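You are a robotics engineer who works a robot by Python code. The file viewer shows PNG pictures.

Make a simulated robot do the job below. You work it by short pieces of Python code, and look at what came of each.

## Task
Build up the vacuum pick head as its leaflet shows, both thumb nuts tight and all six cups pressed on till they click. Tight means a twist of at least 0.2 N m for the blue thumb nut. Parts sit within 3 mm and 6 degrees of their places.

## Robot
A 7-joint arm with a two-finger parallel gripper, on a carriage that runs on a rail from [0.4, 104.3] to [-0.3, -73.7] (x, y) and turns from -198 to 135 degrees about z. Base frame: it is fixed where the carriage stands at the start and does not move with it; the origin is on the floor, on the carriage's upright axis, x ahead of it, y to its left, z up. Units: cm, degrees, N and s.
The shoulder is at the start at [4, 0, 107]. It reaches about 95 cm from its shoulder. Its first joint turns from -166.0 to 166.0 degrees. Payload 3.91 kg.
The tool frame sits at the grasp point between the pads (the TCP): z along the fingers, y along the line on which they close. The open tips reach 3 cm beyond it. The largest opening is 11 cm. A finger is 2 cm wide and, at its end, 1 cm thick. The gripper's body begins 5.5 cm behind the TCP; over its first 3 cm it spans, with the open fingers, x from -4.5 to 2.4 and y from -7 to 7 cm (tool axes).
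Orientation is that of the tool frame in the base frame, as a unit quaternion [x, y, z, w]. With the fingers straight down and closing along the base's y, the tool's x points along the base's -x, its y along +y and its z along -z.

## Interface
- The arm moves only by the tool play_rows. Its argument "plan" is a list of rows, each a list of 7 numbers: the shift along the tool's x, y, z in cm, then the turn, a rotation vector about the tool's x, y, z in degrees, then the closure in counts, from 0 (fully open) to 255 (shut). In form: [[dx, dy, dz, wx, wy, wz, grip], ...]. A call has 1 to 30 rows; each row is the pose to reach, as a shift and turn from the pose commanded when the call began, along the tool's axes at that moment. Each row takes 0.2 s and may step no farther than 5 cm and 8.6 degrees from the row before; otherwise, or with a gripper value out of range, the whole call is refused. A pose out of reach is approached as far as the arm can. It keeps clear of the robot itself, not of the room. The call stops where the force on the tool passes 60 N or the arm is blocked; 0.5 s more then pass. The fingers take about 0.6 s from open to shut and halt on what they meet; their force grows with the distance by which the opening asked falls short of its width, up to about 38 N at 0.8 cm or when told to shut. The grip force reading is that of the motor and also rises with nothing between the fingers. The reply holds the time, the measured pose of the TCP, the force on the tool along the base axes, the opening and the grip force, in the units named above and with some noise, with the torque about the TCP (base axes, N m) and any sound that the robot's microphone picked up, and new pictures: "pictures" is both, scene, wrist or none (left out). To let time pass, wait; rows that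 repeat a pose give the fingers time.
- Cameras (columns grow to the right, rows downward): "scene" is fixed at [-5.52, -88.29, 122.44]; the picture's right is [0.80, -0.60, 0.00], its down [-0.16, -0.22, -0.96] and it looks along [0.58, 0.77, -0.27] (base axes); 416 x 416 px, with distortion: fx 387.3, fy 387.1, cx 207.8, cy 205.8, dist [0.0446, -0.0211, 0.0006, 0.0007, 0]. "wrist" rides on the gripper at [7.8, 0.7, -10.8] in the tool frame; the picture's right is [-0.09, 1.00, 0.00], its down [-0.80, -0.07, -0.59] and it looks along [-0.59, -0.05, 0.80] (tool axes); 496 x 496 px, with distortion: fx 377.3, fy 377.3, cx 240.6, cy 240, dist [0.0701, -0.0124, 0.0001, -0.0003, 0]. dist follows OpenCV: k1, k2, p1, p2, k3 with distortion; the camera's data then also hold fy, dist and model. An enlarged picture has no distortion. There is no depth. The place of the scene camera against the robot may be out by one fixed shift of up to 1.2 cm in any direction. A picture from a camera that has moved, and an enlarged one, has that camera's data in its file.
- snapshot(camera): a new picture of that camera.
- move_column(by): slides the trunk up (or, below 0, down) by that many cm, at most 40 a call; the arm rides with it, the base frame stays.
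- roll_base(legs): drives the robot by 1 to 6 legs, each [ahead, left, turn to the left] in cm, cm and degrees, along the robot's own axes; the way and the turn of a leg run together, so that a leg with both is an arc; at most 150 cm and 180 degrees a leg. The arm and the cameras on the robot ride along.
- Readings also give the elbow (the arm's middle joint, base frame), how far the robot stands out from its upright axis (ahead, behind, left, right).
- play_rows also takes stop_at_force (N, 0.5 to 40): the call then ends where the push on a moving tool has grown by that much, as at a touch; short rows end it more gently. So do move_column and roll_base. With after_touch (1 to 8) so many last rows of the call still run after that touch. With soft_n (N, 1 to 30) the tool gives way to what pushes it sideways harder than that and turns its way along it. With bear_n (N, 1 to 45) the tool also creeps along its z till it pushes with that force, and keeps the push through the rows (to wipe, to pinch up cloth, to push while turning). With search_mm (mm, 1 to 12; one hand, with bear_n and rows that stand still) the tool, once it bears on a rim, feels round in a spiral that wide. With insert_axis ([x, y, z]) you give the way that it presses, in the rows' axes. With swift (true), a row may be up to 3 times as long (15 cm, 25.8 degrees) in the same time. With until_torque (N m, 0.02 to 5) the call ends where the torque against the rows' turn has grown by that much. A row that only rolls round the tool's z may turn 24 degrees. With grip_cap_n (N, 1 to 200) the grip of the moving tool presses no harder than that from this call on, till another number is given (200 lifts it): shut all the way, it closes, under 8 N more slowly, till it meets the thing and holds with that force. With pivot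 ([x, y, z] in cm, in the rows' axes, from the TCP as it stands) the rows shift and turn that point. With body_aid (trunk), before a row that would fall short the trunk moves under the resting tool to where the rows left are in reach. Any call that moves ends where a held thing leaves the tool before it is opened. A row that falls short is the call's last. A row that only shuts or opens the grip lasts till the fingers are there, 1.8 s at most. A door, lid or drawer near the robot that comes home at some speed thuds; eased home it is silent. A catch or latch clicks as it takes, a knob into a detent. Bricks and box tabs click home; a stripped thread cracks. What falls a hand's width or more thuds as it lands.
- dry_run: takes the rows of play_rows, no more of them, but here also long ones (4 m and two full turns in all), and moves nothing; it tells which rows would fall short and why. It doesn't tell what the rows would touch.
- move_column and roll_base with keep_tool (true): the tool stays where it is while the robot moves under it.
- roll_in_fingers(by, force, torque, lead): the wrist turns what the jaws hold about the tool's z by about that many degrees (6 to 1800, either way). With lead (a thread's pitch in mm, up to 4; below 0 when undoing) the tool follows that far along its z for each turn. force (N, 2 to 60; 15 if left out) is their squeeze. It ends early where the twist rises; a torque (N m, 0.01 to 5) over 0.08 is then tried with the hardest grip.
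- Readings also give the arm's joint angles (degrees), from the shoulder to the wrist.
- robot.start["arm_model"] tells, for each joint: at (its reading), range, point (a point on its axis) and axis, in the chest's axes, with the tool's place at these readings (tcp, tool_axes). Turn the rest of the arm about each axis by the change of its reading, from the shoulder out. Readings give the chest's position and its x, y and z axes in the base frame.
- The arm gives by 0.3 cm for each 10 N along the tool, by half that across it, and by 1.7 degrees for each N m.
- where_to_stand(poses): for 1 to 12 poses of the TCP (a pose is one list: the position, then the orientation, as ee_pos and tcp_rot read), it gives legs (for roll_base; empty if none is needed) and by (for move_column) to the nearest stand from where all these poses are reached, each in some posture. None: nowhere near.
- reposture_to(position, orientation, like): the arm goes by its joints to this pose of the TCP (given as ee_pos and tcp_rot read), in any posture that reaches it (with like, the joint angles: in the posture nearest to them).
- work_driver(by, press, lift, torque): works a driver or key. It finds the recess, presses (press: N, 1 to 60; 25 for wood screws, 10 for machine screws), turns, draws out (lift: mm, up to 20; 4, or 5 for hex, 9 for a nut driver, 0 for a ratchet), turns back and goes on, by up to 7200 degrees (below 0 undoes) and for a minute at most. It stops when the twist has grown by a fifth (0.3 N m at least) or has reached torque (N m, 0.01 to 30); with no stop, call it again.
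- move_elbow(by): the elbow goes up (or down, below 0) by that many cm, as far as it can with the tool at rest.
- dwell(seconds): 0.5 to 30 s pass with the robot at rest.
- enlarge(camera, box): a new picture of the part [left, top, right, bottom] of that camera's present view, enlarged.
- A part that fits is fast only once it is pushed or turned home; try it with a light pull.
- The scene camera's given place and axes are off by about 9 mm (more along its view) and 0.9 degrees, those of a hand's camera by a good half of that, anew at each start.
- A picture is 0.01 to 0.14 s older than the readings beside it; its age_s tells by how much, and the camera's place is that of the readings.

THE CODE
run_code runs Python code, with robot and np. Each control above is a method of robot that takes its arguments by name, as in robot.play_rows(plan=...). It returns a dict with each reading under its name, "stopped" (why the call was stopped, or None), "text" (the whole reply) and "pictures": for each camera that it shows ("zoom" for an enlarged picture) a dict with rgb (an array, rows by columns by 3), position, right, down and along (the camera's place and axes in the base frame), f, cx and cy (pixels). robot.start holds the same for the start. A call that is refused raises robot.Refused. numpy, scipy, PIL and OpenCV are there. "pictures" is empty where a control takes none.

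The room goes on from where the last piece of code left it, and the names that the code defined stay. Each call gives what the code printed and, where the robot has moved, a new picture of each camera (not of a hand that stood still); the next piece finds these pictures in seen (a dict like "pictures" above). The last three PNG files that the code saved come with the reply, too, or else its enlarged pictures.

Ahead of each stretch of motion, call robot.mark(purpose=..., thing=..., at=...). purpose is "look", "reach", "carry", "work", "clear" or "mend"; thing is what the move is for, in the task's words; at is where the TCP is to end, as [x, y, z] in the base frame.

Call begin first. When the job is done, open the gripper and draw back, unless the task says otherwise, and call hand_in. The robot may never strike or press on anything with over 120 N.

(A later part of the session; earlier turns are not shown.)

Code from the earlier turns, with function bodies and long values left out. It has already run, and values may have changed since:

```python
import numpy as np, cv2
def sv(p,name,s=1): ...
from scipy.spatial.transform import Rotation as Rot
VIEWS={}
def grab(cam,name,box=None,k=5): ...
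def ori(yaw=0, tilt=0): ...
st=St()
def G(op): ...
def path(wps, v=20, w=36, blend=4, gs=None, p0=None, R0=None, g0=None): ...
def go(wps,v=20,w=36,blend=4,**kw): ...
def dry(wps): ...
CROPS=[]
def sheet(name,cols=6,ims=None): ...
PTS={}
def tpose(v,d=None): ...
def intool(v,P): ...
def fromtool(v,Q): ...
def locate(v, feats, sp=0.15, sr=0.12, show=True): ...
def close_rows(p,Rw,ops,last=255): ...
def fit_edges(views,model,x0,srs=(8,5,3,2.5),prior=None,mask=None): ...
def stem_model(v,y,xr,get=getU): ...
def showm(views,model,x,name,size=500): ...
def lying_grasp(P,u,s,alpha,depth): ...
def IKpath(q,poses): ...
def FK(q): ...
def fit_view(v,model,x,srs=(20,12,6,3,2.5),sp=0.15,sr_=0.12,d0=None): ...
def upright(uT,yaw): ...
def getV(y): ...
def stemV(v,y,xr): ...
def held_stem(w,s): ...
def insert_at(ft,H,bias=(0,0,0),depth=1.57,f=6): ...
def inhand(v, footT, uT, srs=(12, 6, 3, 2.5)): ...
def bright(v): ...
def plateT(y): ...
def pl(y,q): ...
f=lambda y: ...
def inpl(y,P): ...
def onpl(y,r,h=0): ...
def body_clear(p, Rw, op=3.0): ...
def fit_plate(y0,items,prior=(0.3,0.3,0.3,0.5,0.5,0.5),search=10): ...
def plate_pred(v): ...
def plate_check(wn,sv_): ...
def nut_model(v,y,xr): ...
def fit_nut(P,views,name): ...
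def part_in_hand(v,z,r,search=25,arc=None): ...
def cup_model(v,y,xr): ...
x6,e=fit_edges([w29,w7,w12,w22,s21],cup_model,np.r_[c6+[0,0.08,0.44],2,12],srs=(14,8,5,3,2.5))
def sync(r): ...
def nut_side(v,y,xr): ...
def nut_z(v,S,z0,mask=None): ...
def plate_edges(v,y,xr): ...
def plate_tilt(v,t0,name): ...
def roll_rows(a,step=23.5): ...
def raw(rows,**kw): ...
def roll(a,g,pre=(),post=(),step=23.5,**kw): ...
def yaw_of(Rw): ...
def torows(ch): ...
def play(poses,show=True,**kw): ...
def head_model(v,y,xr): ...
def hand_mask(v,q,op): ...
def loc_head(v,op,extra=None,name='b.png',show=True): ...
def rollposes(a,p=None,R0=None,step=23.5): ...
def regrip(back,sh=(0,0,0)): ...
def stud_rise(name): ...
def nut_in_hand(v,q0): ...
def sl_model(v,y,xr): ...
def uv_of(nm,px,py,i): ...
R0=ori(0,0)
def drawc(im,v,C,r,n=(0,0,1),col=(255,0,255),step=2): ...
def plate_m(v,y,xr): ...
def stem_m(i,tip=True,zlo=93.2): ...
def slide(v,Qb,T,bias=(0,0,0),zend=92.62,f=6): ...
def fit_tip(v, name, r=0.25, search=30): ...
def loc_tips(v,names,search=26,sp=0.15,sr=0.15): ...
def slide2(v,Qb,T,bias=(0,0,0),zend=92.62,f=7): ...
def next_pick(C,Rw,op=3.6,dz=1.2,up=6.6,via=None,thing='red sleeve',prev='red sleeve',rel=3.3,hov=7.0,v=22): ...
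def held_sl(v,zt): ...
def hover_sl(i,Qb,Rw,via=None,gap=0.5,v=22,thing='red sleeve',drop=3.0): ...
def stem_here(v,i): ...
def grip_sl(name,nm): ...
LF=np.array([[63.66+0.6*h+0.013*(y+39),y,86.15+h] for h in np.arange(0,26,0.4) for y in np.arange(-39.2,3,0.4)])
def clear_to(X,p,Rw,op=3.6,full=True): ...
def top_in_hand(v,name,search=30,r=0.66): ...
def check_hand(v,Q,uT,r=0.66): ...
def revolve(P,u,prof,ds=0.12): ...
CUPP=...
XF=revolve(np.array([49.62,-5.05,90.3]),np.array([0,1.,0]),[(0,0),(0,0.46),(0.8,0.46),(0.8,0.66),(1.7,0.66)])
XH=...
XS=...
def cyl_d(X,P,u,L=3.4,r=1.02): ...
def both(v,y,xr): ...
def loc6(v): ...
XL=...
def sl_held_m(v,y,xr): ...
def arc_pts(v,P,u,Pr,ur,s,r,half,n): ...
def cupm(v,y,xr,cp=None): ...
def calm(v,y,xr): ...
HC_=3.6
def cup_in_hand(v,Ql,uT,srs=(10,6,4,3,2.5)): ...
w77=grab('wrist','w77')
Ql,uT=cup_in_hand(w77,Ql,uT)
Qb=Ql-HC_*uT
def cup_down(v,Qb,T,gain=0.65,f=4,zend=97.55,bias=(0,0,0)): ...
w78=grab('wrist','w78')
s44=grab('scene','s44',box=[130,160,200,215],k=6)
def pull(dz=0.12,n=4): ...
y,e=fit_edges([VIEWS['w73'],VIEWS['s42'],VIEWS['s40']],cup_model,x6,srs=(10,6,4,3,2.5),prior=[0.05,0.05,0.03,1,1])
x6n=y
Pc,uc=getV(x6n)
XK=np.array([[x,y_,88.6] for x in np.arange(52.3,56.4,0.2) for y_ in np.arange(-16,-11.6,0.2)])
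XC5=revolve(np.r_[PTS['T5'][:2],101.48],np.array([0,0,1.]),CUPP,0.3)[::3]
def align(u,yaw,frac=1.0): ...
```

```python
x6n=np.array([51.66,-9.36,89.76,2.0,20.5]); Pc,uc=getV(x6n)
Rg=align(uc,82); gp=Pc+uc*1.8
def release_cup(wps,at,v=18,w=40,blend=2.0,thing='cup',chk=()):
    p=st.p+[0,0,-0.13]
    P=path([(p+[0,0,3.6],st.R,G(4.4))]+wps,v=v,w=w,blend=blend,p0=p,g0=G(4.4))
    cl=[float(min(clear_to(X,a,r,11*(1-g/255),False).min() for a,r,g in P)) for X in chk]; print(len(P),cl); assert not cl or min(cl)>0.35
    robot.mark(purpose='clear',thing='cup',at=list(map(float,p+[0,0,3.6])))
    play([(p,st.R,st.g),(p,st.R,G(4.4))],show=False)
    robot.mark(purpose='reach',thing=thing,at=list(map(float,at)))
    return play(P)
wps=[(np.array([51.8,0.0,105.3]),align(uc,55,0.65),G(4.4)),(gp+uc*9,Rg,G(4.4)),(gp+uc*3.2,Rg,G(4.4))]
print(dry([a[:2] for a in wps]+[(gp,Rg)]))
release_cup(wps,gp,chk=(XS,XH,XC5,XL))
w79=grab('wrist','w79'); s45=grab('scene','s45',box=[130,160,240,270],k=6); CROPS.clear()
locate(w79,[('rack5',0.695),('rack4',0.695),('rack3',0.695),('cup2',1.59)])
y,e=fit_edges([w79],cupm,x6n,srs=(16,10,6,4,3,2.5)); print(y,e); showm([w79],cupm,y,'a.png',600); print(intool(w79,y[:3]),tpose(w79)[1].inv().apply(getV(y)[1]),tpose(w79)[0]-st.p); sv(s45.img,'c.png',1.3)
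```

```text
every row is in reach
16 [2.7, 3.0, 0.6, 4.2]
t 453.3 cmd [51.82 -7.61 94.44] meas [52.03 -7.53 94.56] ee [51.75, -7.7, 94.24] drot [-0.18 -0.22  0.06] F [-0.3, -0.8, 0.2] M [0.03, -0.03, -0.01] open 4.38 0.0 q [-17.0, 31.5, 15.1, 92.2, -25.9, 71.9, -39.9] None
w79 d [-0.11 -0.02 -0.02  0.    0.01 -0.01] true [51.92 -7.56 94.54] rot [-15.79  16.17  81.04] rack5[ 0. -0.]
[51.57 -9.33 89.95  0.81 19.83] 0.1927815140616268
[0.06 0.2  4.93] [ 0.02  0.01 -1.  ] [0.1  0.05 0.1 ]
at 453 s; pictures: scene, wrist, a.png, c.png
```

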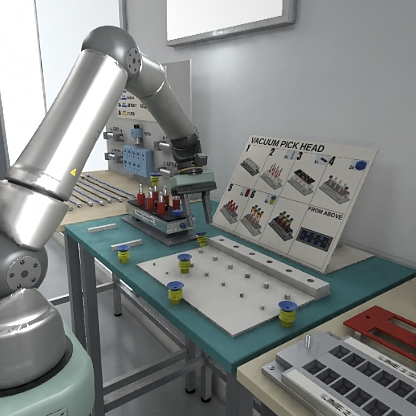

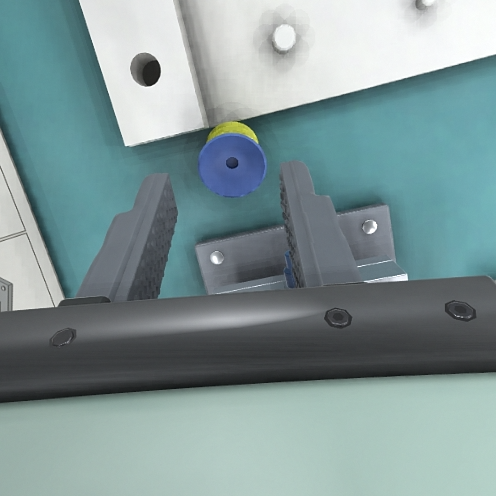

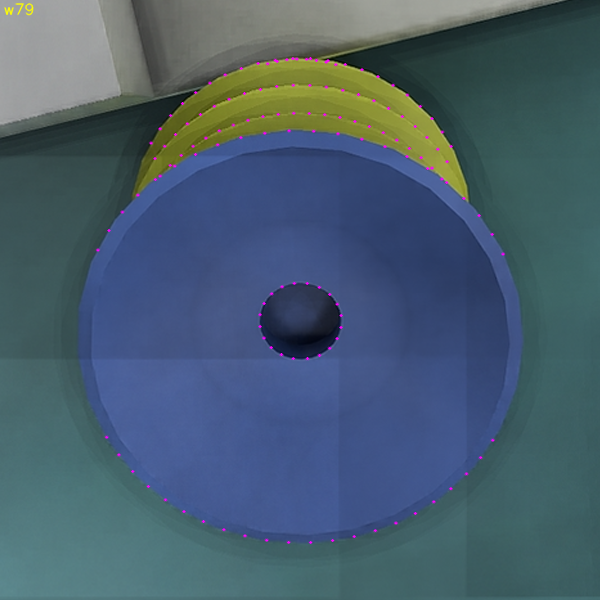

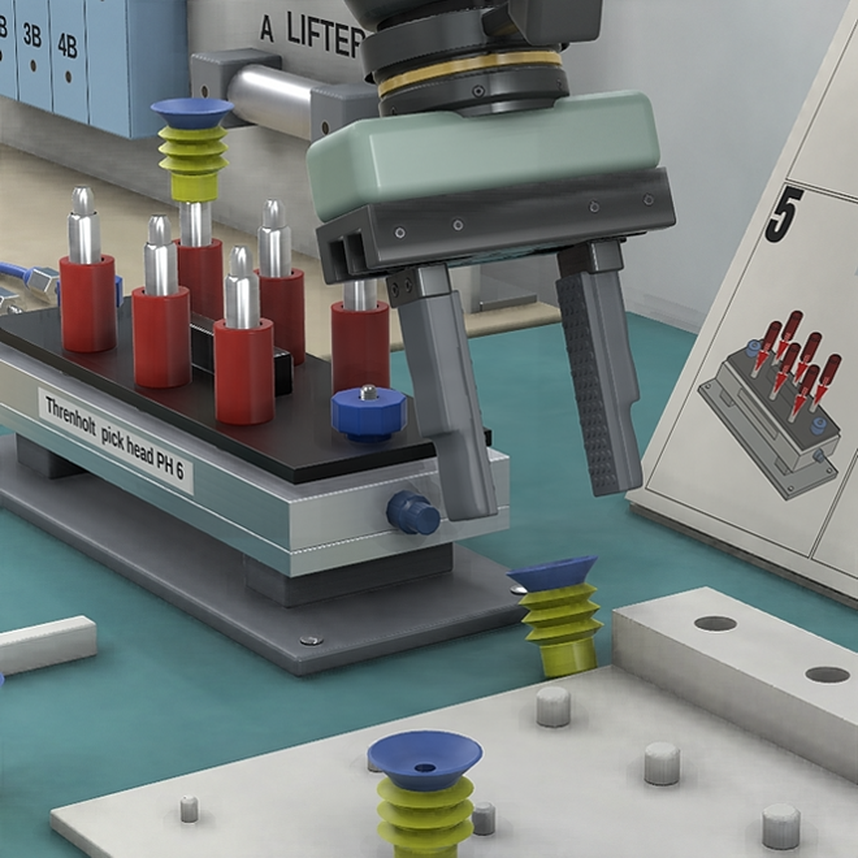

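```python
Pc=np.array([51.58,-9.35,89.83]); uc=getV(np.r_[Pc,1.0,20.0])[1]; Rg=align(uc,82)
gp=Pc+uc*1.8-0.5*(tpose(w79)[0]-st.p)
robot.mark(purpose='reach',thing='cup',at=list(map(float,gp)))
go([(gp,Rg,G(4.4))],v=6)
w80=grab('wrist','w80',box=[150,120,310,280]); CROPS.clear(); Ql,uT=cup_in_hand(w80,np.array([0,0,1.8]),np.array([0,0,-1.]),srs=(24,16,10,6,4,3,2.5))
if abs(Ql[1])<0.22 and abs(Ql[0])<0.4:
    play(close_rows(st.p,st.R,[3.9,3.5,3.2,2.9,2.6],last=255))
    w81=grab('wrist','w81',box=[150,120,310,280]); Ql,uT=cup_in_hand(w81,Ql*[1,0,1],uT,srs=(16,10,6,4,3,2.5))
sheet('b.png')
```

```text
t 454.6 cmd [51.56 -8.76 91.47] meas [51.67 -8.86 91.6 ] ee [51.62, -8.82, 91.43] drot [ 0.08  0.19 -0.12] F [-0.5, -0.1, -0.5] M [0.04, -0.01, 0.0] open 4.38 0.1 q [-16.1, 32.1, 14.5, 96.0, -26.7, 66.6, -39.0] None
cup in hand [-0.04  0.09  1.9 ] [0.004, 0.007, -1.0] tilt [ 0.78 19.73] neck [ 51.51 -10.67  86.4 ] 0.2
t 456.3 cmd [51.56 -8.76 91.47] meas [51.67 -8.86 91.61] ee [51.61, -8.82, 91.44] drot [ 0.09  0.18 -0.12] F [0.0, -0.8, 0.6] M [-0.01, -0.02, -0.01] open 2.93 38.0 q [-16.1, 32.1, 14.5, 96.0, -26.7, 66.6, -39.0] ['mean force: [-0.2, 0.01, -0.17]']
cup in hand [-0.05  0.    1.9 ] [0.004, -0.017, -1.0] tilt [ 2.23 19.57] neck [ 51.5  -10.66  86.42] 0.18
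at 456 s; pictures: scene, wrist, b.png
```

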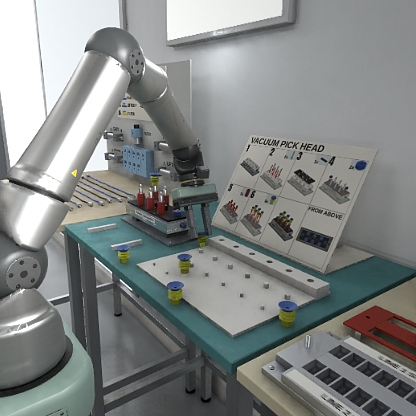

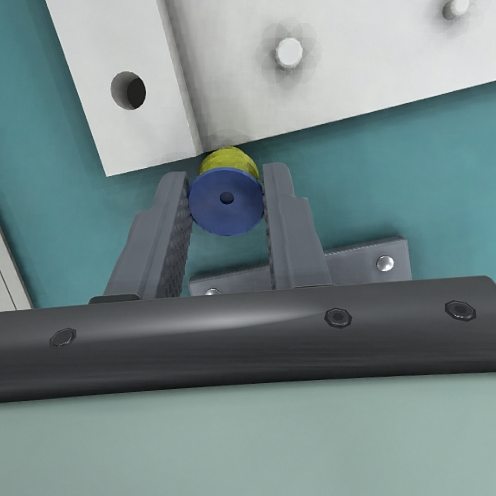

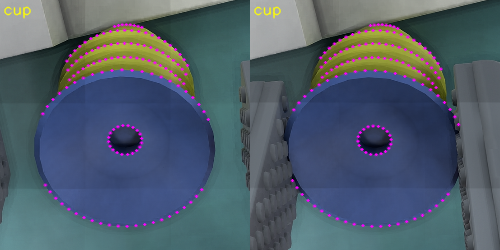

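```python
PTS['T4']=np.array([52.06,9.13,98.82]); PTS['T1']=np.array([47.25,9.145,98.82]); PTS['T0']=np.array([47.22,3.17,98.82]); PTS['T5']=np.array([52.08,15.16,98.82])
Qb=Ql-HC_*uT; Rp=upright(uT,0); p=PTS['T4']+[0,0,0.5]-Rp.apply(Qb)
via=[(st.p+uc*2+[0,0,2.5],st.R),(np.array([52,-3.0,106.8]),align(uc,28,0.3))]
P=path(via+[(p+[0,0,3],Rp),(p,Rp)],v=22,blend=2.5); print([float(min(clear_to(X,a,r,3.0,False).min() for a,r,g in P)) for X in (XS,XH,XC5,LF)],[min(cyl_d(X,a+r.apply(Ql),r.apply(uT),3.6,1.6) for a,r,g in P) for X in (XF,XH)])
hover_sl(4,Qb,Rp,via=via,thing='cup')
PTS['C5']=np.r_[PTS['T5'][:2],101.48-0.45]
w82=grab('wrist','w82'); CROPS.clear(); loc_tips(w82,['T0','T1','T2','T3']); Ql,uT=cup_in_hand(w82,Ql,uT); Qb=Ql-HC_*uT; print(tpose(w82)[0]-st.p,PTS['T4']); sheet('b.png')
```

```text
[3.1, 2.1, 1.9, 10.3] [2.91, 3.11]
least gap over stems 0.47 16
t 460.1 cmd [ 52.02   9.16 104.82] meas [ 52.15   8.99 104.91] ee [51.99, 9.02, 104.7] drot [-0.27  0.12 -0.21] F [0.2, 0.3, -0.9] M [0.01, -0.01, 0.02] open 2.9 36.8 q [-32.1, 33.2, 7.1, 68.8, -4.7, 79.3, 39.2] None
w82 d [-0.03  0.05 -0.   -0.01 -0.    0.06] true [ 52.12   9.04 104.91] rot [-1.28  0.32 -0.16] T0[-0.5 -0.6] T1[-0.3 -0.9] T2[-0.2  0.6] T3[1.5 1. ]
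cup in hand [-0.05 -0.    1.9 ] [0.003, -0.017, -1.0] tilt [0.14 0.28] neck [52.15  8.98 99.41] 0.17
[ 0.1  -0.12  0.1 ] [52.06  9.13 98.82]
at 460 s; pictures: scene, wrist, b.png
```

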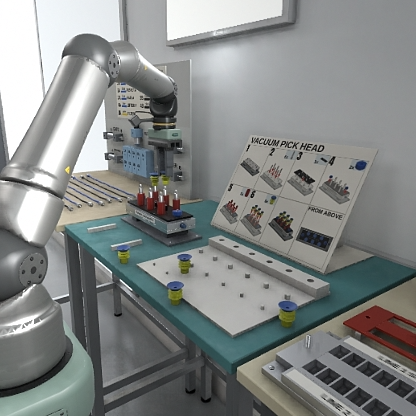

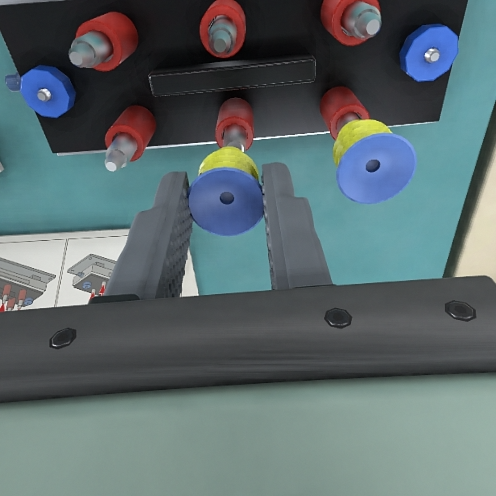

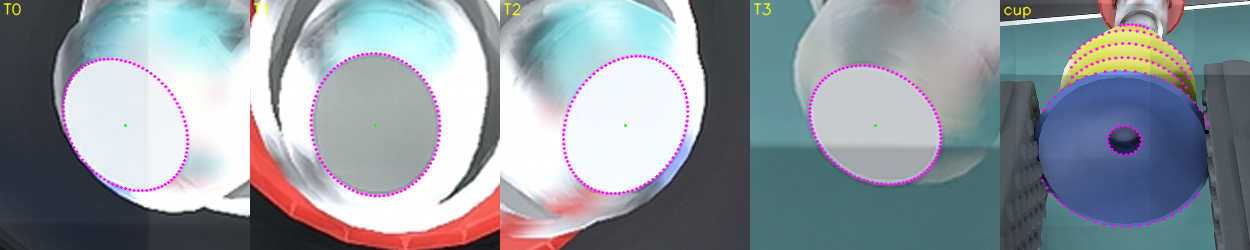

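```python
y,e=fit_edges([w82],cupm,np.r_[PTS['T5'][:2],101.48,0,0],srs=(10,6,4,3,2.5)); print('cup on T5',y,e)
r=cup_down(w82,Qb,PTS['T4'],gain=0.7)
if 'snap' in r['text']: pull(0.1)
w83=grab('wrist','w83'); CROPS.clear(); loc_tips(w83,['T0','T1','T2','T3']); Ql2,uT2=cup_in_hand(w83,Ql,uT); sheet('b.png')
```

```text
cup on T5 [ 52.05  15.16 101.49  -0.13   0.07] 0.16733394854308936
t 462.4 cmd [ 51.95   9.27 103.39] meas [ 52.13   9.18 103.39] ee [51.95, 9.15, 103.16] drot [-0.36  0.11 -0.12] F [-1.5, -1.5, -1.6] M [0.01, 0.0, -0.01] open 2.9 36.9 q [-32.3, 33.6, 7.1, 70.5, -4.8, 77.2, 39.5] ['heard: snap', "stopped in row 8: the force on the tool changed by as much as was asked; the commanded pose now lies on the row's line, as far along as the tool got"]
corr [-0.06  0.11  0.  ] neck z 97.88616063028311
t 463.2 cmd [ 51.95   9.27 103.49] meas [ 52.13   9.19 103.39] ee [51.95, 9.16, 103.16] drot [-0.36  0.11 -0.12] F [-0.1, -2.2, -2.1] M [-0.01, -0.02, 0.01] open 2.9 37.3 q [-32.3, 33.6, 7.1, 70.5, -4.8, 77.2, 39.5] ['mean force: [-0.41, -1.59, -2.14]']
w83 d [-0.09  0.05  0.01  0.    0.02 -0.06] true [ 52.04   9.24 103.39] rot [-1.36  0.34 -0.18] T0[-0.7 -0.7] T1[-0.1 -1. ] T2[-0.2  0.9] T3[1.7 0.8]
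cup in hand [-0.05 -0.    1.9 ] [0.004, -0.018, -1.0] tilt [0.09 0.35] neck [52.07  9.17 97.89] 0.17
at 463 s; pictures: scene, wrist, b.png
```

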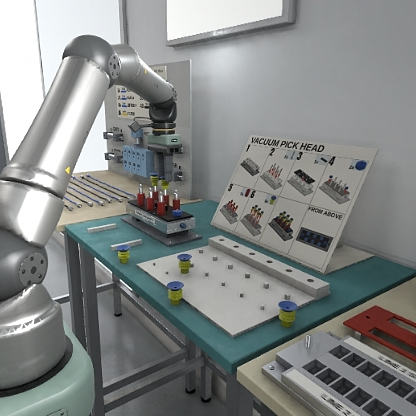

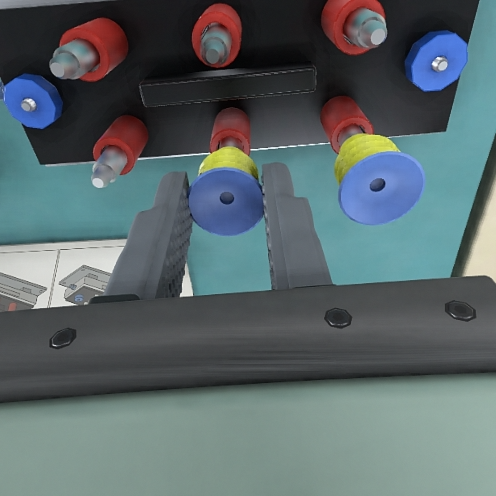

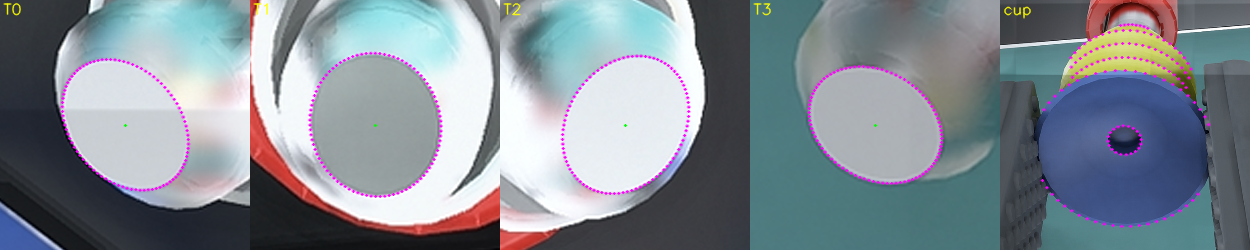

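```python
def cups_cloud(idx): return np.vstack([revolve(np.r_[PTS['T%d'%i][:2],101.49],np.array([0,0,1.]),CUPP,0.3)[::3] for i in idx])
def take_cup(name,nm):
    v=grab('wrist',nm,box=[140,110,320,290]); CROPS.clear(); Q0=intool(v,PTS[name])
    Ql,uT=cup_in_hand(v,Q0,tpose(v)[1].inv().apply([0,0,1]),srs=(16,10,6,4,3,2.5))
    if abs(Ql[0])>0.45 or abs(Ql[1])>0.45 or abs(uT[2])<0.998: sheet('b.png'); print('off centre'); return None,None
    p=st.p+st.R.apply([0,Ql[1]*0.8,0]) if abs(Ql[1])>0.12 else st.p
    play(close_rows(p,st.R,[3.9,3.5,3.2,2.9,2.6],last=255))
    v=grab('wrist',nm+'c',box=[150,120,310,280]); Ql,uT=cup_in_hand(v,Ql*[1,0,1],uT,srs=(16,10,6,4,3,2.5)); sheet('b.png'); return Ql,uT
gp=PTS['cup2']+[0,0,1.7]
release_cup([(np.array([47.5,0,106.0]),R0,G(4.6)),(gp+[0,0,6],R0,G(4.6)),(gp,R0,G(4.6))],gp,v=22,chk=(XS,XH,cups_cloud([4,5]),XL))
Ql,uT=take_cup('cup2','w84')
```

```text
13 [3.0, 7.3, 0.5, 5.4]
t 466.9 cmd [ 38.61 -21.38  92.01] meas [ 38.65 -21.41  92.12] ee [38.48, -21.31, 91.96] drot [-0.16  0.06 -0.13] F [0.5, -0.6, 0.7] M [-0.03, 0.02, 0.0] open 4.54 0.0 q [-10.3, 6.1, -2.5, 131.4, 0.3, 42.6, 7.7] None
cup in hand [-0.01 -0.02  1.82] [0.002, -0.001, -1.0] tilt [-0.03  0.1 ] neck [ 38.66 -21.44  86.7 ] 0.18
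t 468.6 cmd [ 38.61 -21.38  92.01] meas [ 38.65 -21.41  92.11] ee [38.48, -21.31, 91.94] drot [-0.19  0.07 -0.14] F [0.2, -0.2, -0.1] M [-0.05, -0.02, 0.0] open 3.0 37.6 q [-10.3, 6.1, -2.5, 131.4, 0.2, 42.6, 7.8] ['mean force: [-0.08, -0.01, 0.2]']
cup in hand [-0.01 -0.    1.8 ] [0.002, -0.011, -1.0] tilt [-0.03 -0.43] neck [ 38.65 -21.39  86.71] 0.21
at 469 s; pictures: scene, wrist, b.png
```

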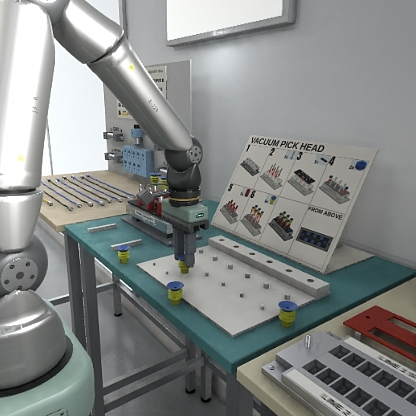

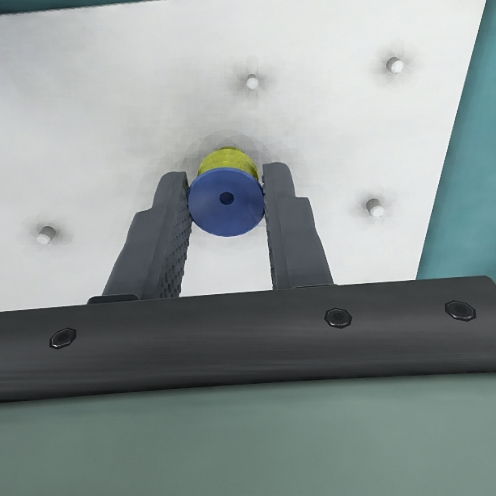

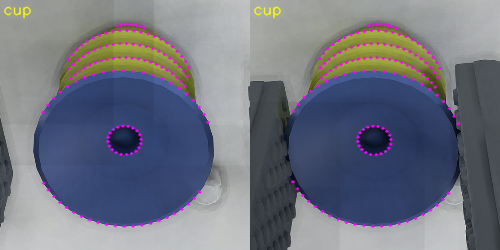

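```python
PTS['T3']=np.array([52.04,3.12,98.82])
for i in range(6): PTS['C%d'%i]=np.r_[PTS['T%d'%i][:2],101.49-0.45]
def bring_cup(i,Ql,uT,via,on,nm,marks):
    Qb=Ql-HC_*uT; Rp=upright(uT,0); p=PTS['T%d'%i]+[0,0,0.5]-Rp.apply(Qb); XCs=cups_cloud(on)
    P=path(via+[(p+[0,0,3],Rp),(p,Rp)],v=22,blend=2.5)
    c1=[float(min(clear_to(X,a,r,3.0,False).min() for a,r,g in P)) for X in (XS,XH,XCs)]; c2=[min(cyl_d(X,a+r.apply(Ql),r.apply(uT),3.6,1.6) for a,r,g in P) for X in (XCs,XH)]; print(c1,c2); assert min(c1+c2)>0.9
    hover_sl(i,Qb,Rp,via=via,thing='cup')
    v=grab('wrist',nm); CROPS.clear(); loc_tips(v,marks); Ql,uT=cup_in_hand(v,Ql,uT); print(tpose(v)[0]-st.p,PTS['T%d'%i]); sheet('b.png'); return v,Ql,uT
w85,Ql,uT=bring_cup(3,Ql,uT,[(st.p+[0,0,6.5],R0),(np.array([48,-5.5,107]),R0)],[4,5],'w85',['T0','T1',('stud0',0.198),('C4',0.3)])
```

```text
[3.1, 7.6, 1.9] [2.84, 5.67]
least gap over stems 0.47 12
t 471.4 cmd [ 52.03   3.14 104.72] meas [ 52.22   3.21 104.7 ] ee [52.05, 3.26, 104.49] drot [-0.1   0.47 -0.14] F [0.2, -0.8, -0.5] M [0.01, -0.01, -0.01] open 3.0 37.9 q [-26.8, 27.6, 7.1, 78.2, -3.7, 75.2, 34.2] None
skip T1 1.16
skip stud0 1.61
w85 d [-0.14  0.04  0.01  0.01  0.01 -0.02] true [ 52.08   3.25 104.71] rot [-0.71  0.58 -0.16] T0[ 0.  -0.1] C4[-0.  0.]
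cup in hand [-0.01 -0.    1.8 ] [0.001, -0.011, -1.0] tilt [0.51 0.07] neck [52.04  3.22 99.32] 0.19
[ 0.04  0.11 -0.01] [52.04  3.12 98.82]
at 471 s; pictures: scene, wrist, b.png
```

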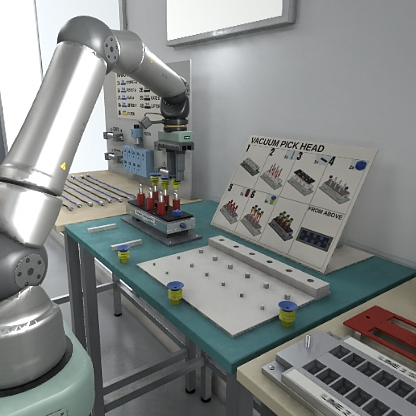

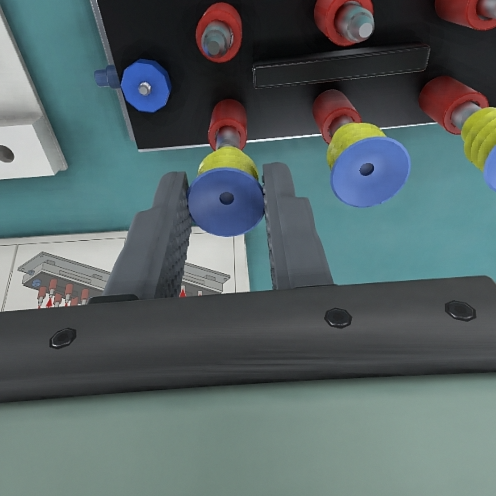

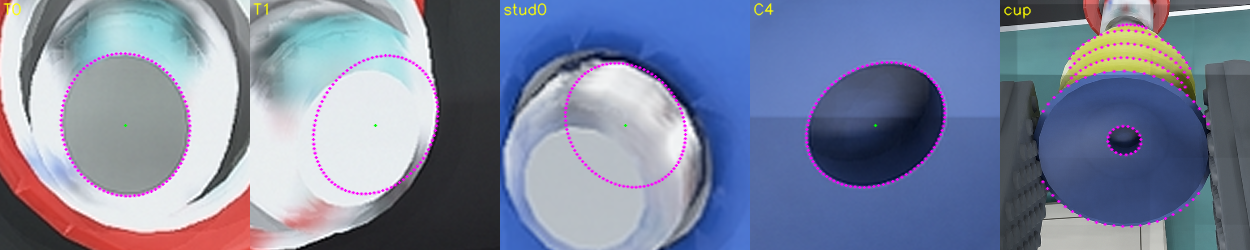

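```python
def press_cup(v,Ql,uT,i,nm,marks,gain=0.7):
    r=cup_down(v,Ql-HC_*uT,PTS['T%d'%i],gain=gain)
    if 'snap' in r['text']: pull(0.12)
    v=grab('wrist',nm); CROPS.clear(); loc_tips(v,marks); cup_in_hand(v,Ql,uT); sheet('b.png'); return r
r=press_cup(w85,Ql,uT,3,'w86',['T0','T1',('stud0',0.198),('C4',0.3)],gain=0.9)
```

```text
t 473.6 cmd [ 52.04   3.05 103.23] meas [ 52.09   3.11 103.23] ee [51.91, 3.11, 103.18] drot [-0.13  0.26 -0.06] F [-3.2, 2.0, -0.6] M [0.04, -0.1, 0.02] open 3.0 38.0 q [-26.7, 27.8, 7.0, 80.2, -3.8, 72.8, 34.1] ['heard: snap', "stopped in row 8: the force on the tool changed by as much as was asked; the commanded pose now lies on the row's line, as far along as the tool got"]
corr [ 0.   -0.09  0.  ] neck z 97.8431750247112
t 474.5 cmd [ 52.04   3.05 103.35] meas [ 51.99   3.07 103.13] ee [51.92, 3.1, 103.18] drot [-0.05  0.29 -0.2 ] F [-3.7, 2.7, -2.9] M [0.01, -0.05, -0.04] open 3.0 37.0 q [-26.7, 27.8, 7.0, 80.2, -3.7, 73.0, 34.0] ['mean force: [-4.29, 2.4, -3.61]']
skip T1 1.76
w86 d [ 0.01  0.04  0.17  0.23 -0.09  0.15] true [ 52.     3.1  103.29] rot [-0.43  0.3  -0.05] T0[-0.8 -0.4] stud0[0.9 0.3] C4[0.2 0.2]
cup in hand [-0.01  0.    1.8 ] [0.007, -0.011, -1.0] tilt [-0.08 -0.21] neck [52.   3.1 97.9] 0.2
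at 475 s; pictures: scene, wrist, b.png
```

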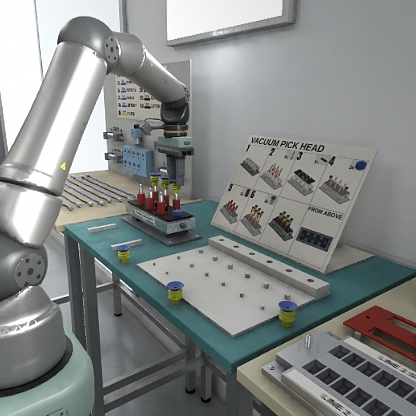

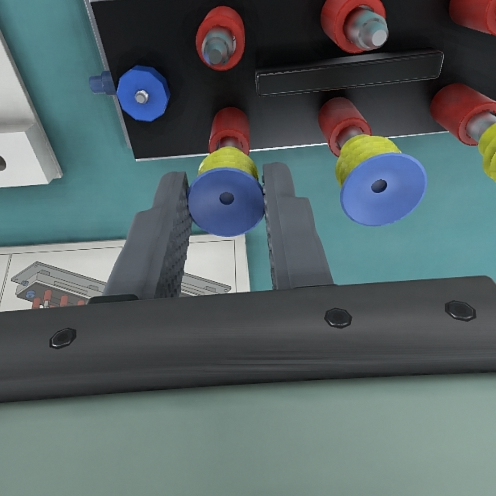

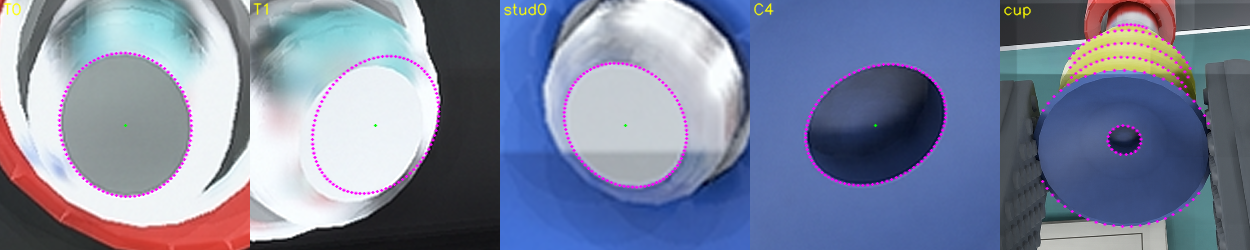

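```python
gp=PTS['cup4']+[0,0,1.7]
wps=[(np.array([49.5,-6,106.0]),R0,G(4.6)),(gp+[0,0,6],R0,G(4.6)),(gp,R0,G(4.6))]
print(dry([a[:2] for a in wps]))
release_cup(wps,gp,v=22,chk=(XS,XH,cups_cloud([3,4,5]),XL))
Ql,uT=take_cup('cup4','w87')
```

```text
every row is in reach
17 [2.9, 6.9, 0.5, 5.2]
t 479.0 cmd [ 41.96 -47.68  91.4 ] meas [ 42.22 -47.63  91.34] ee [42.02, -47.57, 91.19] drot [-0.2   0.11 -0.01] F [-0.3, -0.2, 0.2] M [0.03, 0.01, 0.01] open 4.58 0.1 q [17.6, 18.4, -13.6, 116.1, 5.6, 46.1, -34.5] None
cup in hand [ 0.25 -0.    1.65] [0.003, -0.002, -1.0] tilt [-0.08  0.06] neck [ 41.98 -47.64  86.09] 0.2
t 480.7 cmd [ 41.96 -47.68  91.4 ] meas [ 42.2  -47.51  91.48] ee [42.09, -47.54, 91.37] drot [-0.22  0.16  0.02] F [0.1, 0.2, 1.0] M [0.01, -0.02, -0.03] open 2.93 37.5 q [17.6, 18.3, -13.6, 116.0, 5.6, 46.2, -34.5] ['mean force: [0.01, -0.06, -0.03]']
cup in hand [0.24 0.   1.74] [0.002, 0.001, -1.0] tilt [0.07 0.3 ] neck [ 41.95 -47.54  86.14] 0.22
at 481 s; pictures: scene, wrist, b.png
```

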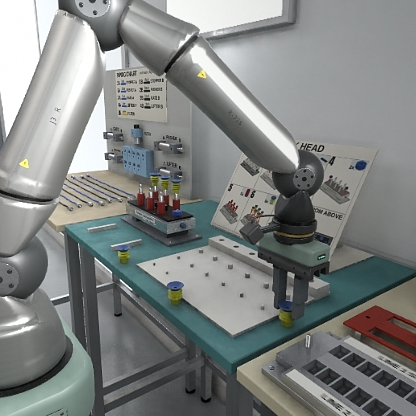

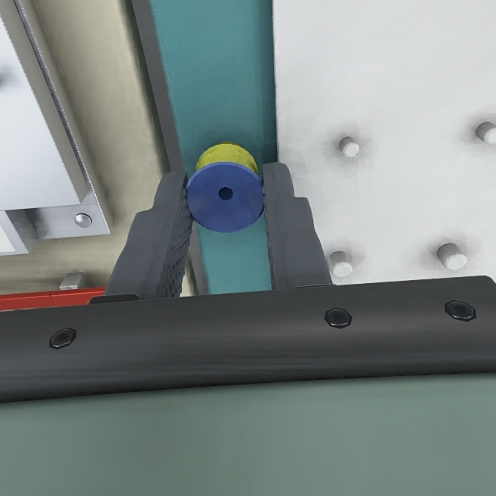

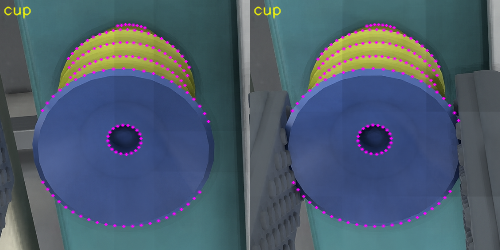

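```python
w88,Ql,uT=bring_cup(2,Ql,uT,[(st.p+[0,0,6.5],R0),(np.array([43.5,-3,106.5]),R0)],[3,4,5],'w88',['T1',('stud1',0.198),('C4',0.3),('C3',0.3)])
```

```text
[3.1, 9.9, 2.3] [1.63, 7.83]
least gap over stems 0.47 20
t 485.1 cmd [ 47.51  15.16 104.66] meas [ 47.52  15.19 104.77] ee [47.55, 15.13, 104.5] drot [-0.31 -0.04 -0.01] F [-0.5, 0.4, -0.1] M [-0.04, -0.02, -0.04] open 2.91 37.5 q [-34.9, 33.9, 14.5, 68.6, -8.3, 78.7, 48.6] None
skip C4 1.08
w88 d [ 0.03 -0.01 -0.01  0.03 -0.04 -0.08] true [ 47.55  15.18 104.75] rot [-0.2   0.   -0.09] T1[ 0.  -0.2] stud1[-0.   0.2]
cup in hand [0.24 0.   1.74] [0.001, 0.002, -1.0] tilt [-0.05  0.3 ] neck [47.32 15.15 99.41] 0.19
[0.04 0.01 0.09] [47.27 15.17 98.82]
at 485 s; pictures: scene, wrist, b.png
```

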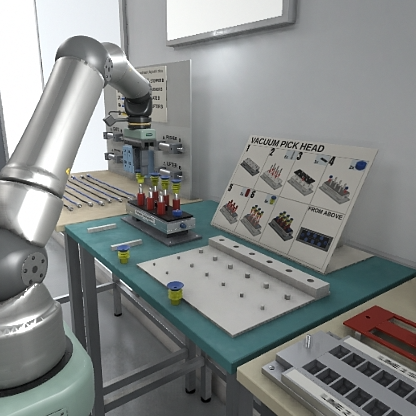

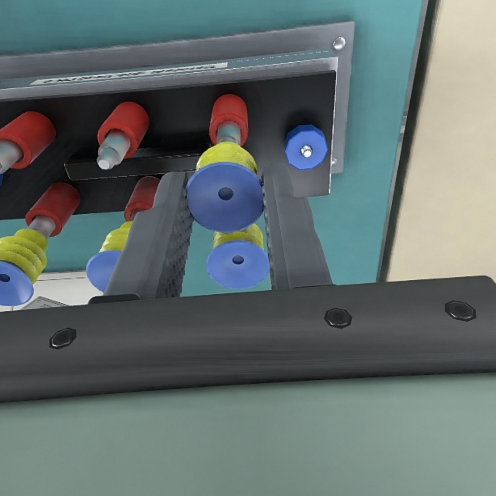

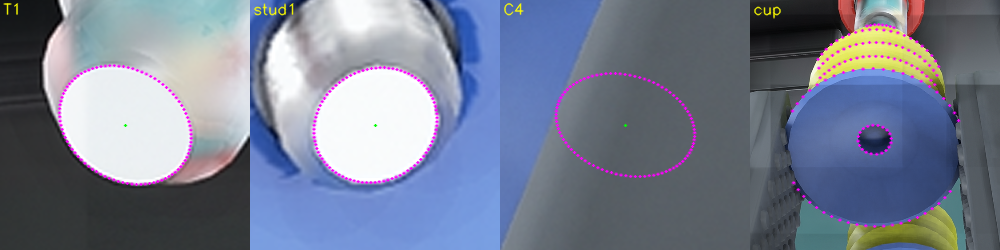

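```python
r=press_cup(w88,Ql,uT,2,'w89',['T1',('stud1',0.198),('C5',0.3)],gain=0.8)
```

```text
t 487.5 cmd [ 47.48  15.17 103.18] meas [ 47.57  15.21 103.18] ee [47.41, 15.03, 102.9] drot [-0.3  -0.01  0.07] F [-0.9, -1.6, -1.6] M [0.11, -0.04, 0.02] open 2.91 37.1 q [-34.8, 34.2, 14.4, 70.6, -8.3, 76.3, 48.7] ['heard: snap', "stopped in row 8: the force on the tool changed by as much as was asked; the commanded pose now lies on the row's line, as far along as the tool got"]
corr [-0.04  0.01  0.  ] neck z 97.82931001387341
t 488.3 cmd [ 47.48  15.17 103.3 ] meas [ 47.59  15.2  103.18] ee [47.43, 15.02, 102.9] drot [-0.2   0.1   0.09] F [-2.8, 0.8, -5.7] M [0.06, 0.0, 0.0] open 2.91 37.0 q [-34.7, 34.1, 14.5, 70.7, -8.1, 76.3, 48.6] ['mean force: [-2.48, 0.32, -5.09]']
w89 d [-0.08 -0.02  0.07  0.08  0.02 -0.22] true [ 47.5   15.18 103.24] rot [-0.04  0.21 -0.13] T1[ 0.7 -1. ] stud1[-0.5 -0.6] C5[-0.3  1.9]
cup in hand [0.24 0.   1.74] [0.002, 0.001, -1.0] tilt [0.12 0.12] neck [47.25 15.18 97.91] 0.21
at 488 s; pictures: scene, wrist, b.png
```

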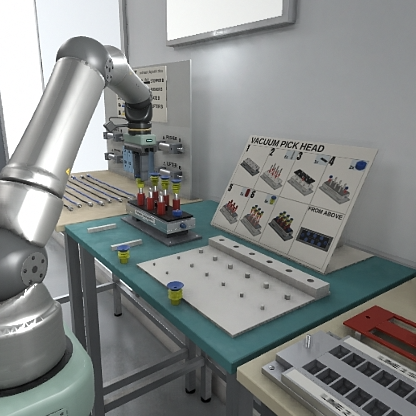

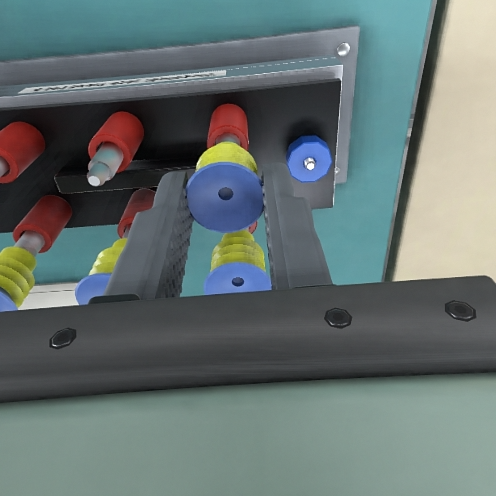

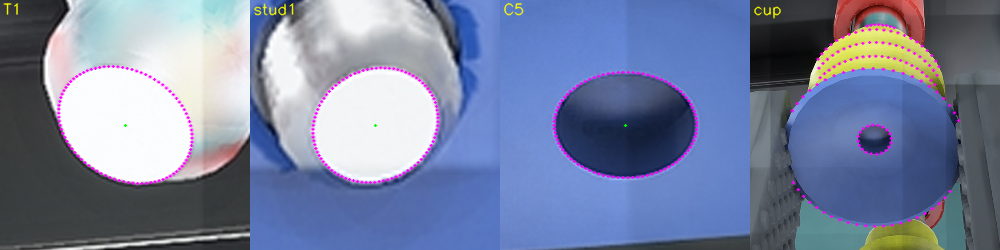

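```python
gp=PTS['cup5']+[0,0,1.7]
wps=[(np.array([42.5,10.5,106.0]),R0,G(4.6)),(gp+[0,0,6],R0,G(4.6)),(gp,R0,G(4.6))]
print(dry([a[:2] for a in wps]))
release_cup(wps,gp,v=22,chk=(XS,XH,cups_cloud([2,3,4,5]),XL))
Ql,uT=take_cup('cup5','w90')
```

```text
every row is in reach
12 [2.9, 10.0, 0.6, 5.2]
t 491.9 cmd [30.88 -7.49 91.4 ] meas [30.83 -7.59 91.16] ee [30.73, -7.47, 91.06] drot [ 0.03 -0.03 -0.02] F [-0.3, 0.2, 0.3] M [0.02, -0.03, -0.04] open 4.63 0.0 q [-23.2, 4.3, 11.9, 135.9, -1.3, 39.9, 35.9] None
cup in hand [-0.08  0.07  1.45] [0.002, 0.001, -1.0] tilt [-0.14  0.01] neck [30.92 -7.52 86.11] 0.17
t 493.5 cmd [30.88 -7.49 91.4 ] meas [30.83 -7.59 91.15] ee [30.73, -7.48, 91.04] drot [ 0.05 -0.04 -0.02] F [-0.2, -0.1, -0.2] M [-0.03, -0.02, -0.04] open 2.95 37.6 q [-23.2, 4.3, 11.9, 135.9, -1.3, 39.9, 35.9] ['mean force: [0.08, 0.24, 0.1]']
cup in hand [-0.08  0.    1.43] [0.002, 0.011, -1.0] tilt [-0.13  0.59] neck [30.91 -7.63 86.11] 0.25
at 494 s; pictures: scene, wrist, b.png
```

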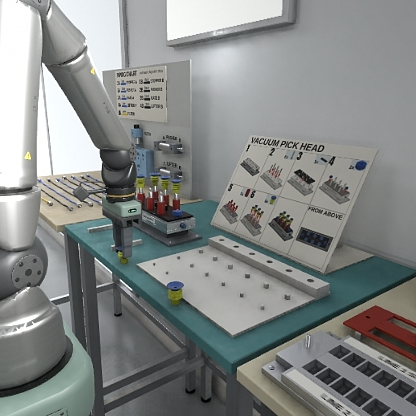

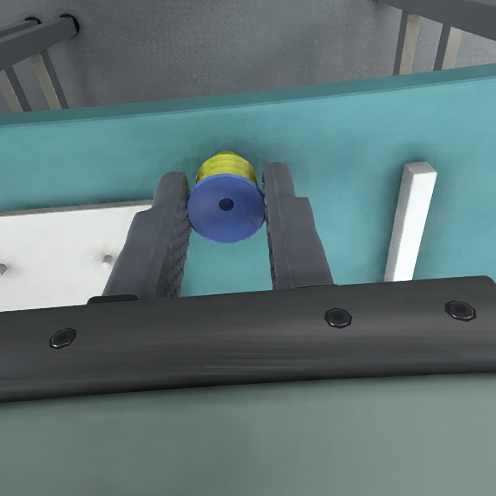

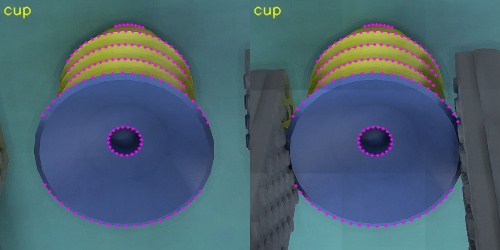

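```python
w91,Ql,uT=bring_cup(1,Ql,uT,[(st.p+[0.2,0.2,6.5],R0),(np.array([41.5,4.5,106.8]),R0)],[2,3,4,5],'w91',['T0',('stud0',0.198),('stud1',0.198),('C2',0.3),('C4',0.3)])
```

```text
[2.8, 9.8, 1.9] [1.63, 8.79]
least gap over stems 0.47 11
t 496.0 cmd [ 47.17   9.13 104.35] meas [ 47.21   8.96 104.34] ee [47.01, 9.01, 104.04] drot [-0.01  0.23 -0.02] F [0.3, 0.5, 0.6] M [-0.01, -0.01, 0.01] open 2.95 37.2 q [-29.1, 26.4, 14.1, 81.3, -5.8, 72.9, 43.3] None
w91 d [-0.07 -0.   -0.    0.05  0.03 -0.01] true [ 47.14   8.95 104.34] rot [ 0.68  0.35 -0.02] T0[-1.1 -1. ] stud0[2.9 0.5] stud1[-1.6 -0.9] C2[1.9 0.6] C4[-1.   0.5]
cup in hand [-0.08 -0.    1.43] [0.001, 0.011, -1.0] tilt [ 0.3  -0.05] neck [47.19  8.97 99.3 ] 0.22
[-0.04 -0.18 -0.02] [47.25  9.14 98.82]
at 496 s; pictures: scene, wrist, b.png
```

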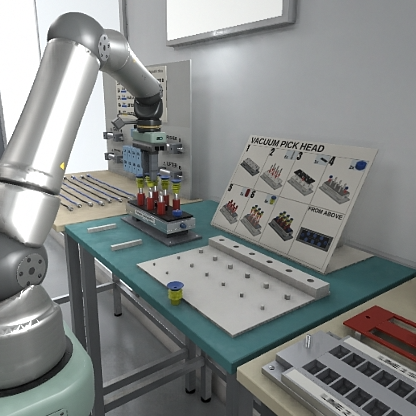

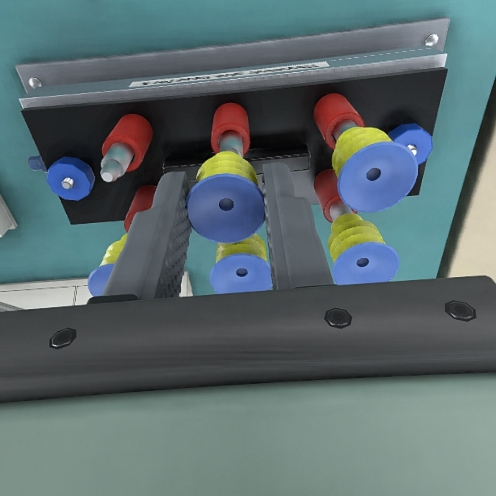

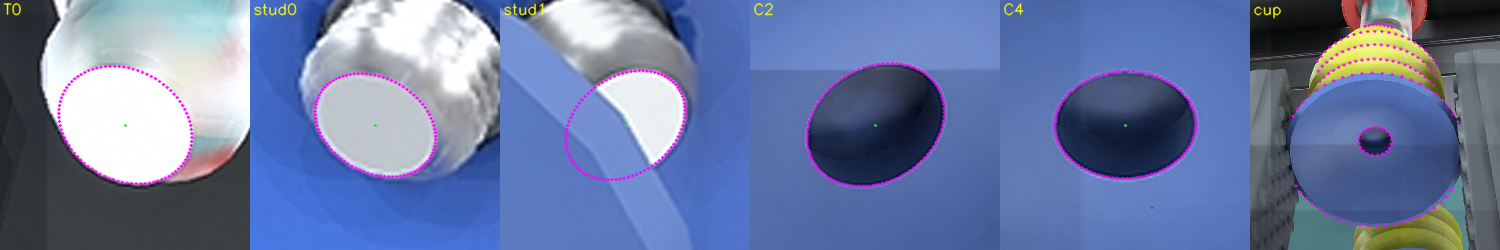

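```python
r=press_cup(w91,Ql,uT,1,'w92',['T0',('stud0',0.198),('C2',0.3),('C4',0.3)],gain=0.7)
```

```text
t 498.2 cmd [ 47.22   9.25 103.02] meas [ 47.3    9.09 103.02] ee [47.16, 9.18, 102.59] drot [-0.13  0.02  0.08] F [0.2, -0.8, -0.5] M [-0.01, -0.05, 0.01] open 2.95 38.2 q [-29.3, 27.1, 14.0, 82.5, -6.1, 71.0, 43.7] ['heard: snap', "stopped in row 8: the force on the tool changed by as much as was asked; the commanded pose now lies on the row's line, as far along as the tool got"]
corr [0.05 0.12 0.  ] neck z 97.98315004419156
t 499.1 cmd [ 47.22   9.25 103.14] meas [ 47.21   9.14 102.87] ee [47.16, 9.21, 102.59] drot [-0.31  0.2   0.01] F [0.2, -3.6, -4.4] M [-0.12, -0.12, 0.0] open 2.95 37.2 q [-29.4, 27.2, 13.9, 82.3, -6.2, 71.2, 43.8] ['mean force: [0.19, -3.05, -4.36]']
w92 d [-0.05  0.02  0.09  0.35 -0.08  0.02] true [ 47.16   9.16 102.96] rot [0.68 0.2  0.03] T0[-0.8 -0.6] stud0[1.  0.9] C2[0.7 0.5] C4[-0.8 -0.8]
cup in hand [-0.08 -0.    1.43] [0.004, 0.011, -1.0] tilt [-0.02 -0.02] neck [47.23  9.18 97.93] 0.22
at 499 s; pictures: scene, wrist, b.png
```

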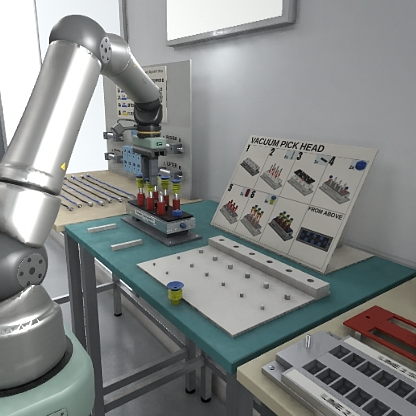

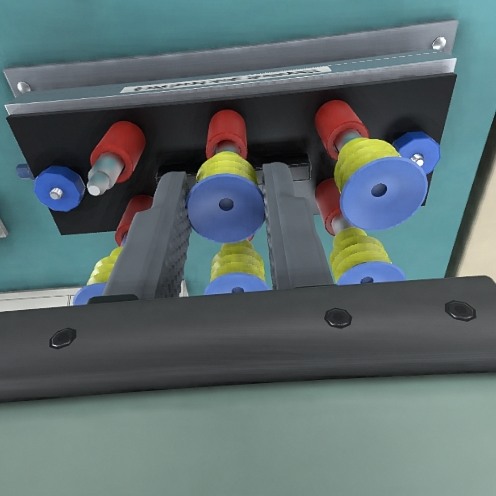

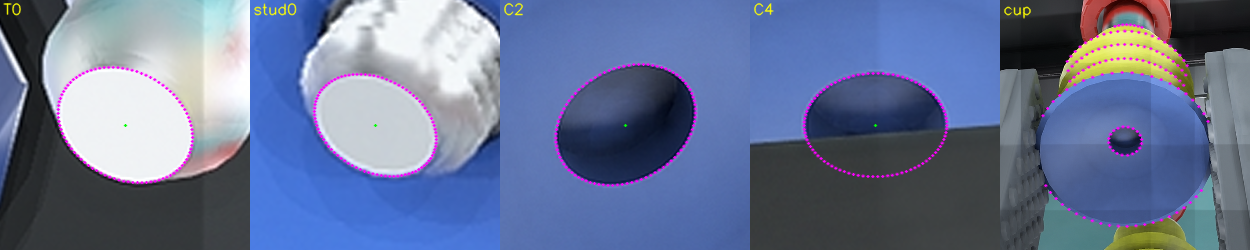

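```python
gp=PTS['cup1']+[0,0,1.8]
wps=[(np.array([43,3.5,106.2]),R0,G(4.6)),(gp+[0,0,6],R0,G(4.6)),(gp,R0,G(4.6))]
d=dry([a[:2] for a in wps]); print(d)
assert d.startswith('every')
release_cup(wps,gp,v=22,chk=(XS,XH,cups_cloud([1,2,3,4,5]),XL))
Ql,uT=take_cup('cup1','w93')
```

```text
every row is in reach
15 [2.7, 9.1, 0.5, 5.0]
t 503.4 cmd [ 30.54 -30.5   91.5 ] meas [ 30.78 -30.76  91.53] ee [30.66, -30.58, 91.34] drot [-0.34  0.11 -0.13] F [0.0, 0.1, 0.2] M [0.0, -0.02, 0.0] open 4.59 0.1 q [-1.8, -3.6, -11.1, 144.2, -1.4, 39.4, -8.2] None
cup in hand [0.26 0.23 1.71] [0.003, -0.002, -1.0] tilt [-0.05  0.21] neck [ 30.52 -30.56  86.21] 0.2
t 504.9 cmd [ 30.54 -30.32  91.5 ] meas [ 30.77 -30.49  91.56] ee [30.62, -30.41, 91.32] drot [-0.19  0.07  0.05] F [0.0, 0.7, -0.6] M [0.01, -0.01, -0.01] open 2.96 38.0 q [-2.0, -3.9, -10.8, 144.4, -1.5, 39.4, -7.8] ['mean force: [0.0, 0.14, 0.26]']
cup in hand [ 0.14 -0.    1.74] [0.002, 0.006, -1.0] tilt [-0.04  0.56] neck [ 30.63 -30.53  86.22] 0.22
at 505 s; pictures: scene, wrist, b.png
```

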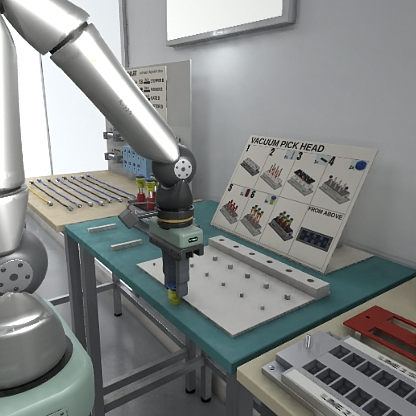

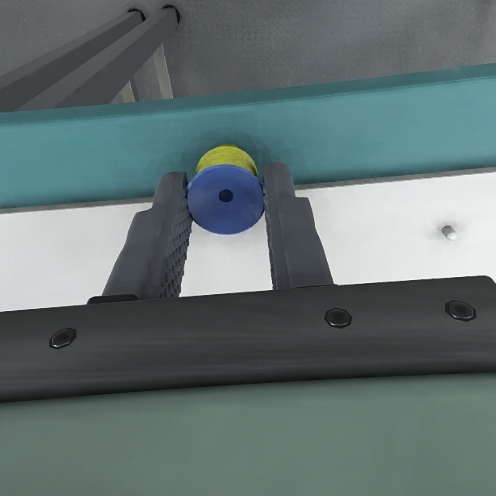

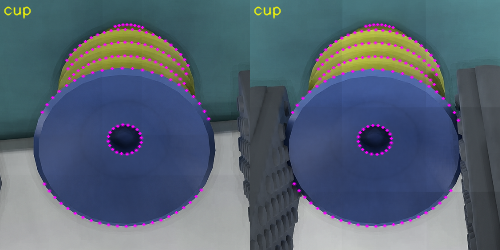

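```python
w94,Ql,uT=bring_cup(0,Ql,uT,[(st.p+[0.3,0.3,6.5],R0),(np.array([43.5,-4.5,107]),R0)],[1,2,3,4,5],'w94',[('stud0',0.198),('C1',0.3),('C3',0.3),('C4',0.3)])
```

```text
[3.1, 7.5, 1.9] [1.64, 5.68]
least gap over stems 0.47 14
t 508.0 cmd [ 47.36   3.16 104.66] meas [ 47.69   3.   104.69] ee [47.49, 2.97, 104.5] drot [-0.09  0.25  0.02] F [0.1, -0.3, 0.8] M [0.02, -0.01, -0.06] open 2.96 37.2 q [-24.0, 21.4, 12.7, 88.1, -4.4, 71.1, 37.3] None
skip stud0 1.26
w94 d [-0.12  0.03  0.04 -0.13  0.    0.03] true [ 47.57   3.03 104.73] rot [0.15 0.36 0.05] C1[ 0.6 -0.4] C3[0.4 0.9] C4[-1.2 -0.3]
cup in hand [ 0.14 -0.    1.74] [0.002, 0.006, -1.0] tilt [0.27 0.21] neck [47.41  3.02 99.39] 0.2
[ 0.21 -0.13  0.07] [47.22  3.17 98.82]
at 508 s; pictures: scene, wrist, b.png
```

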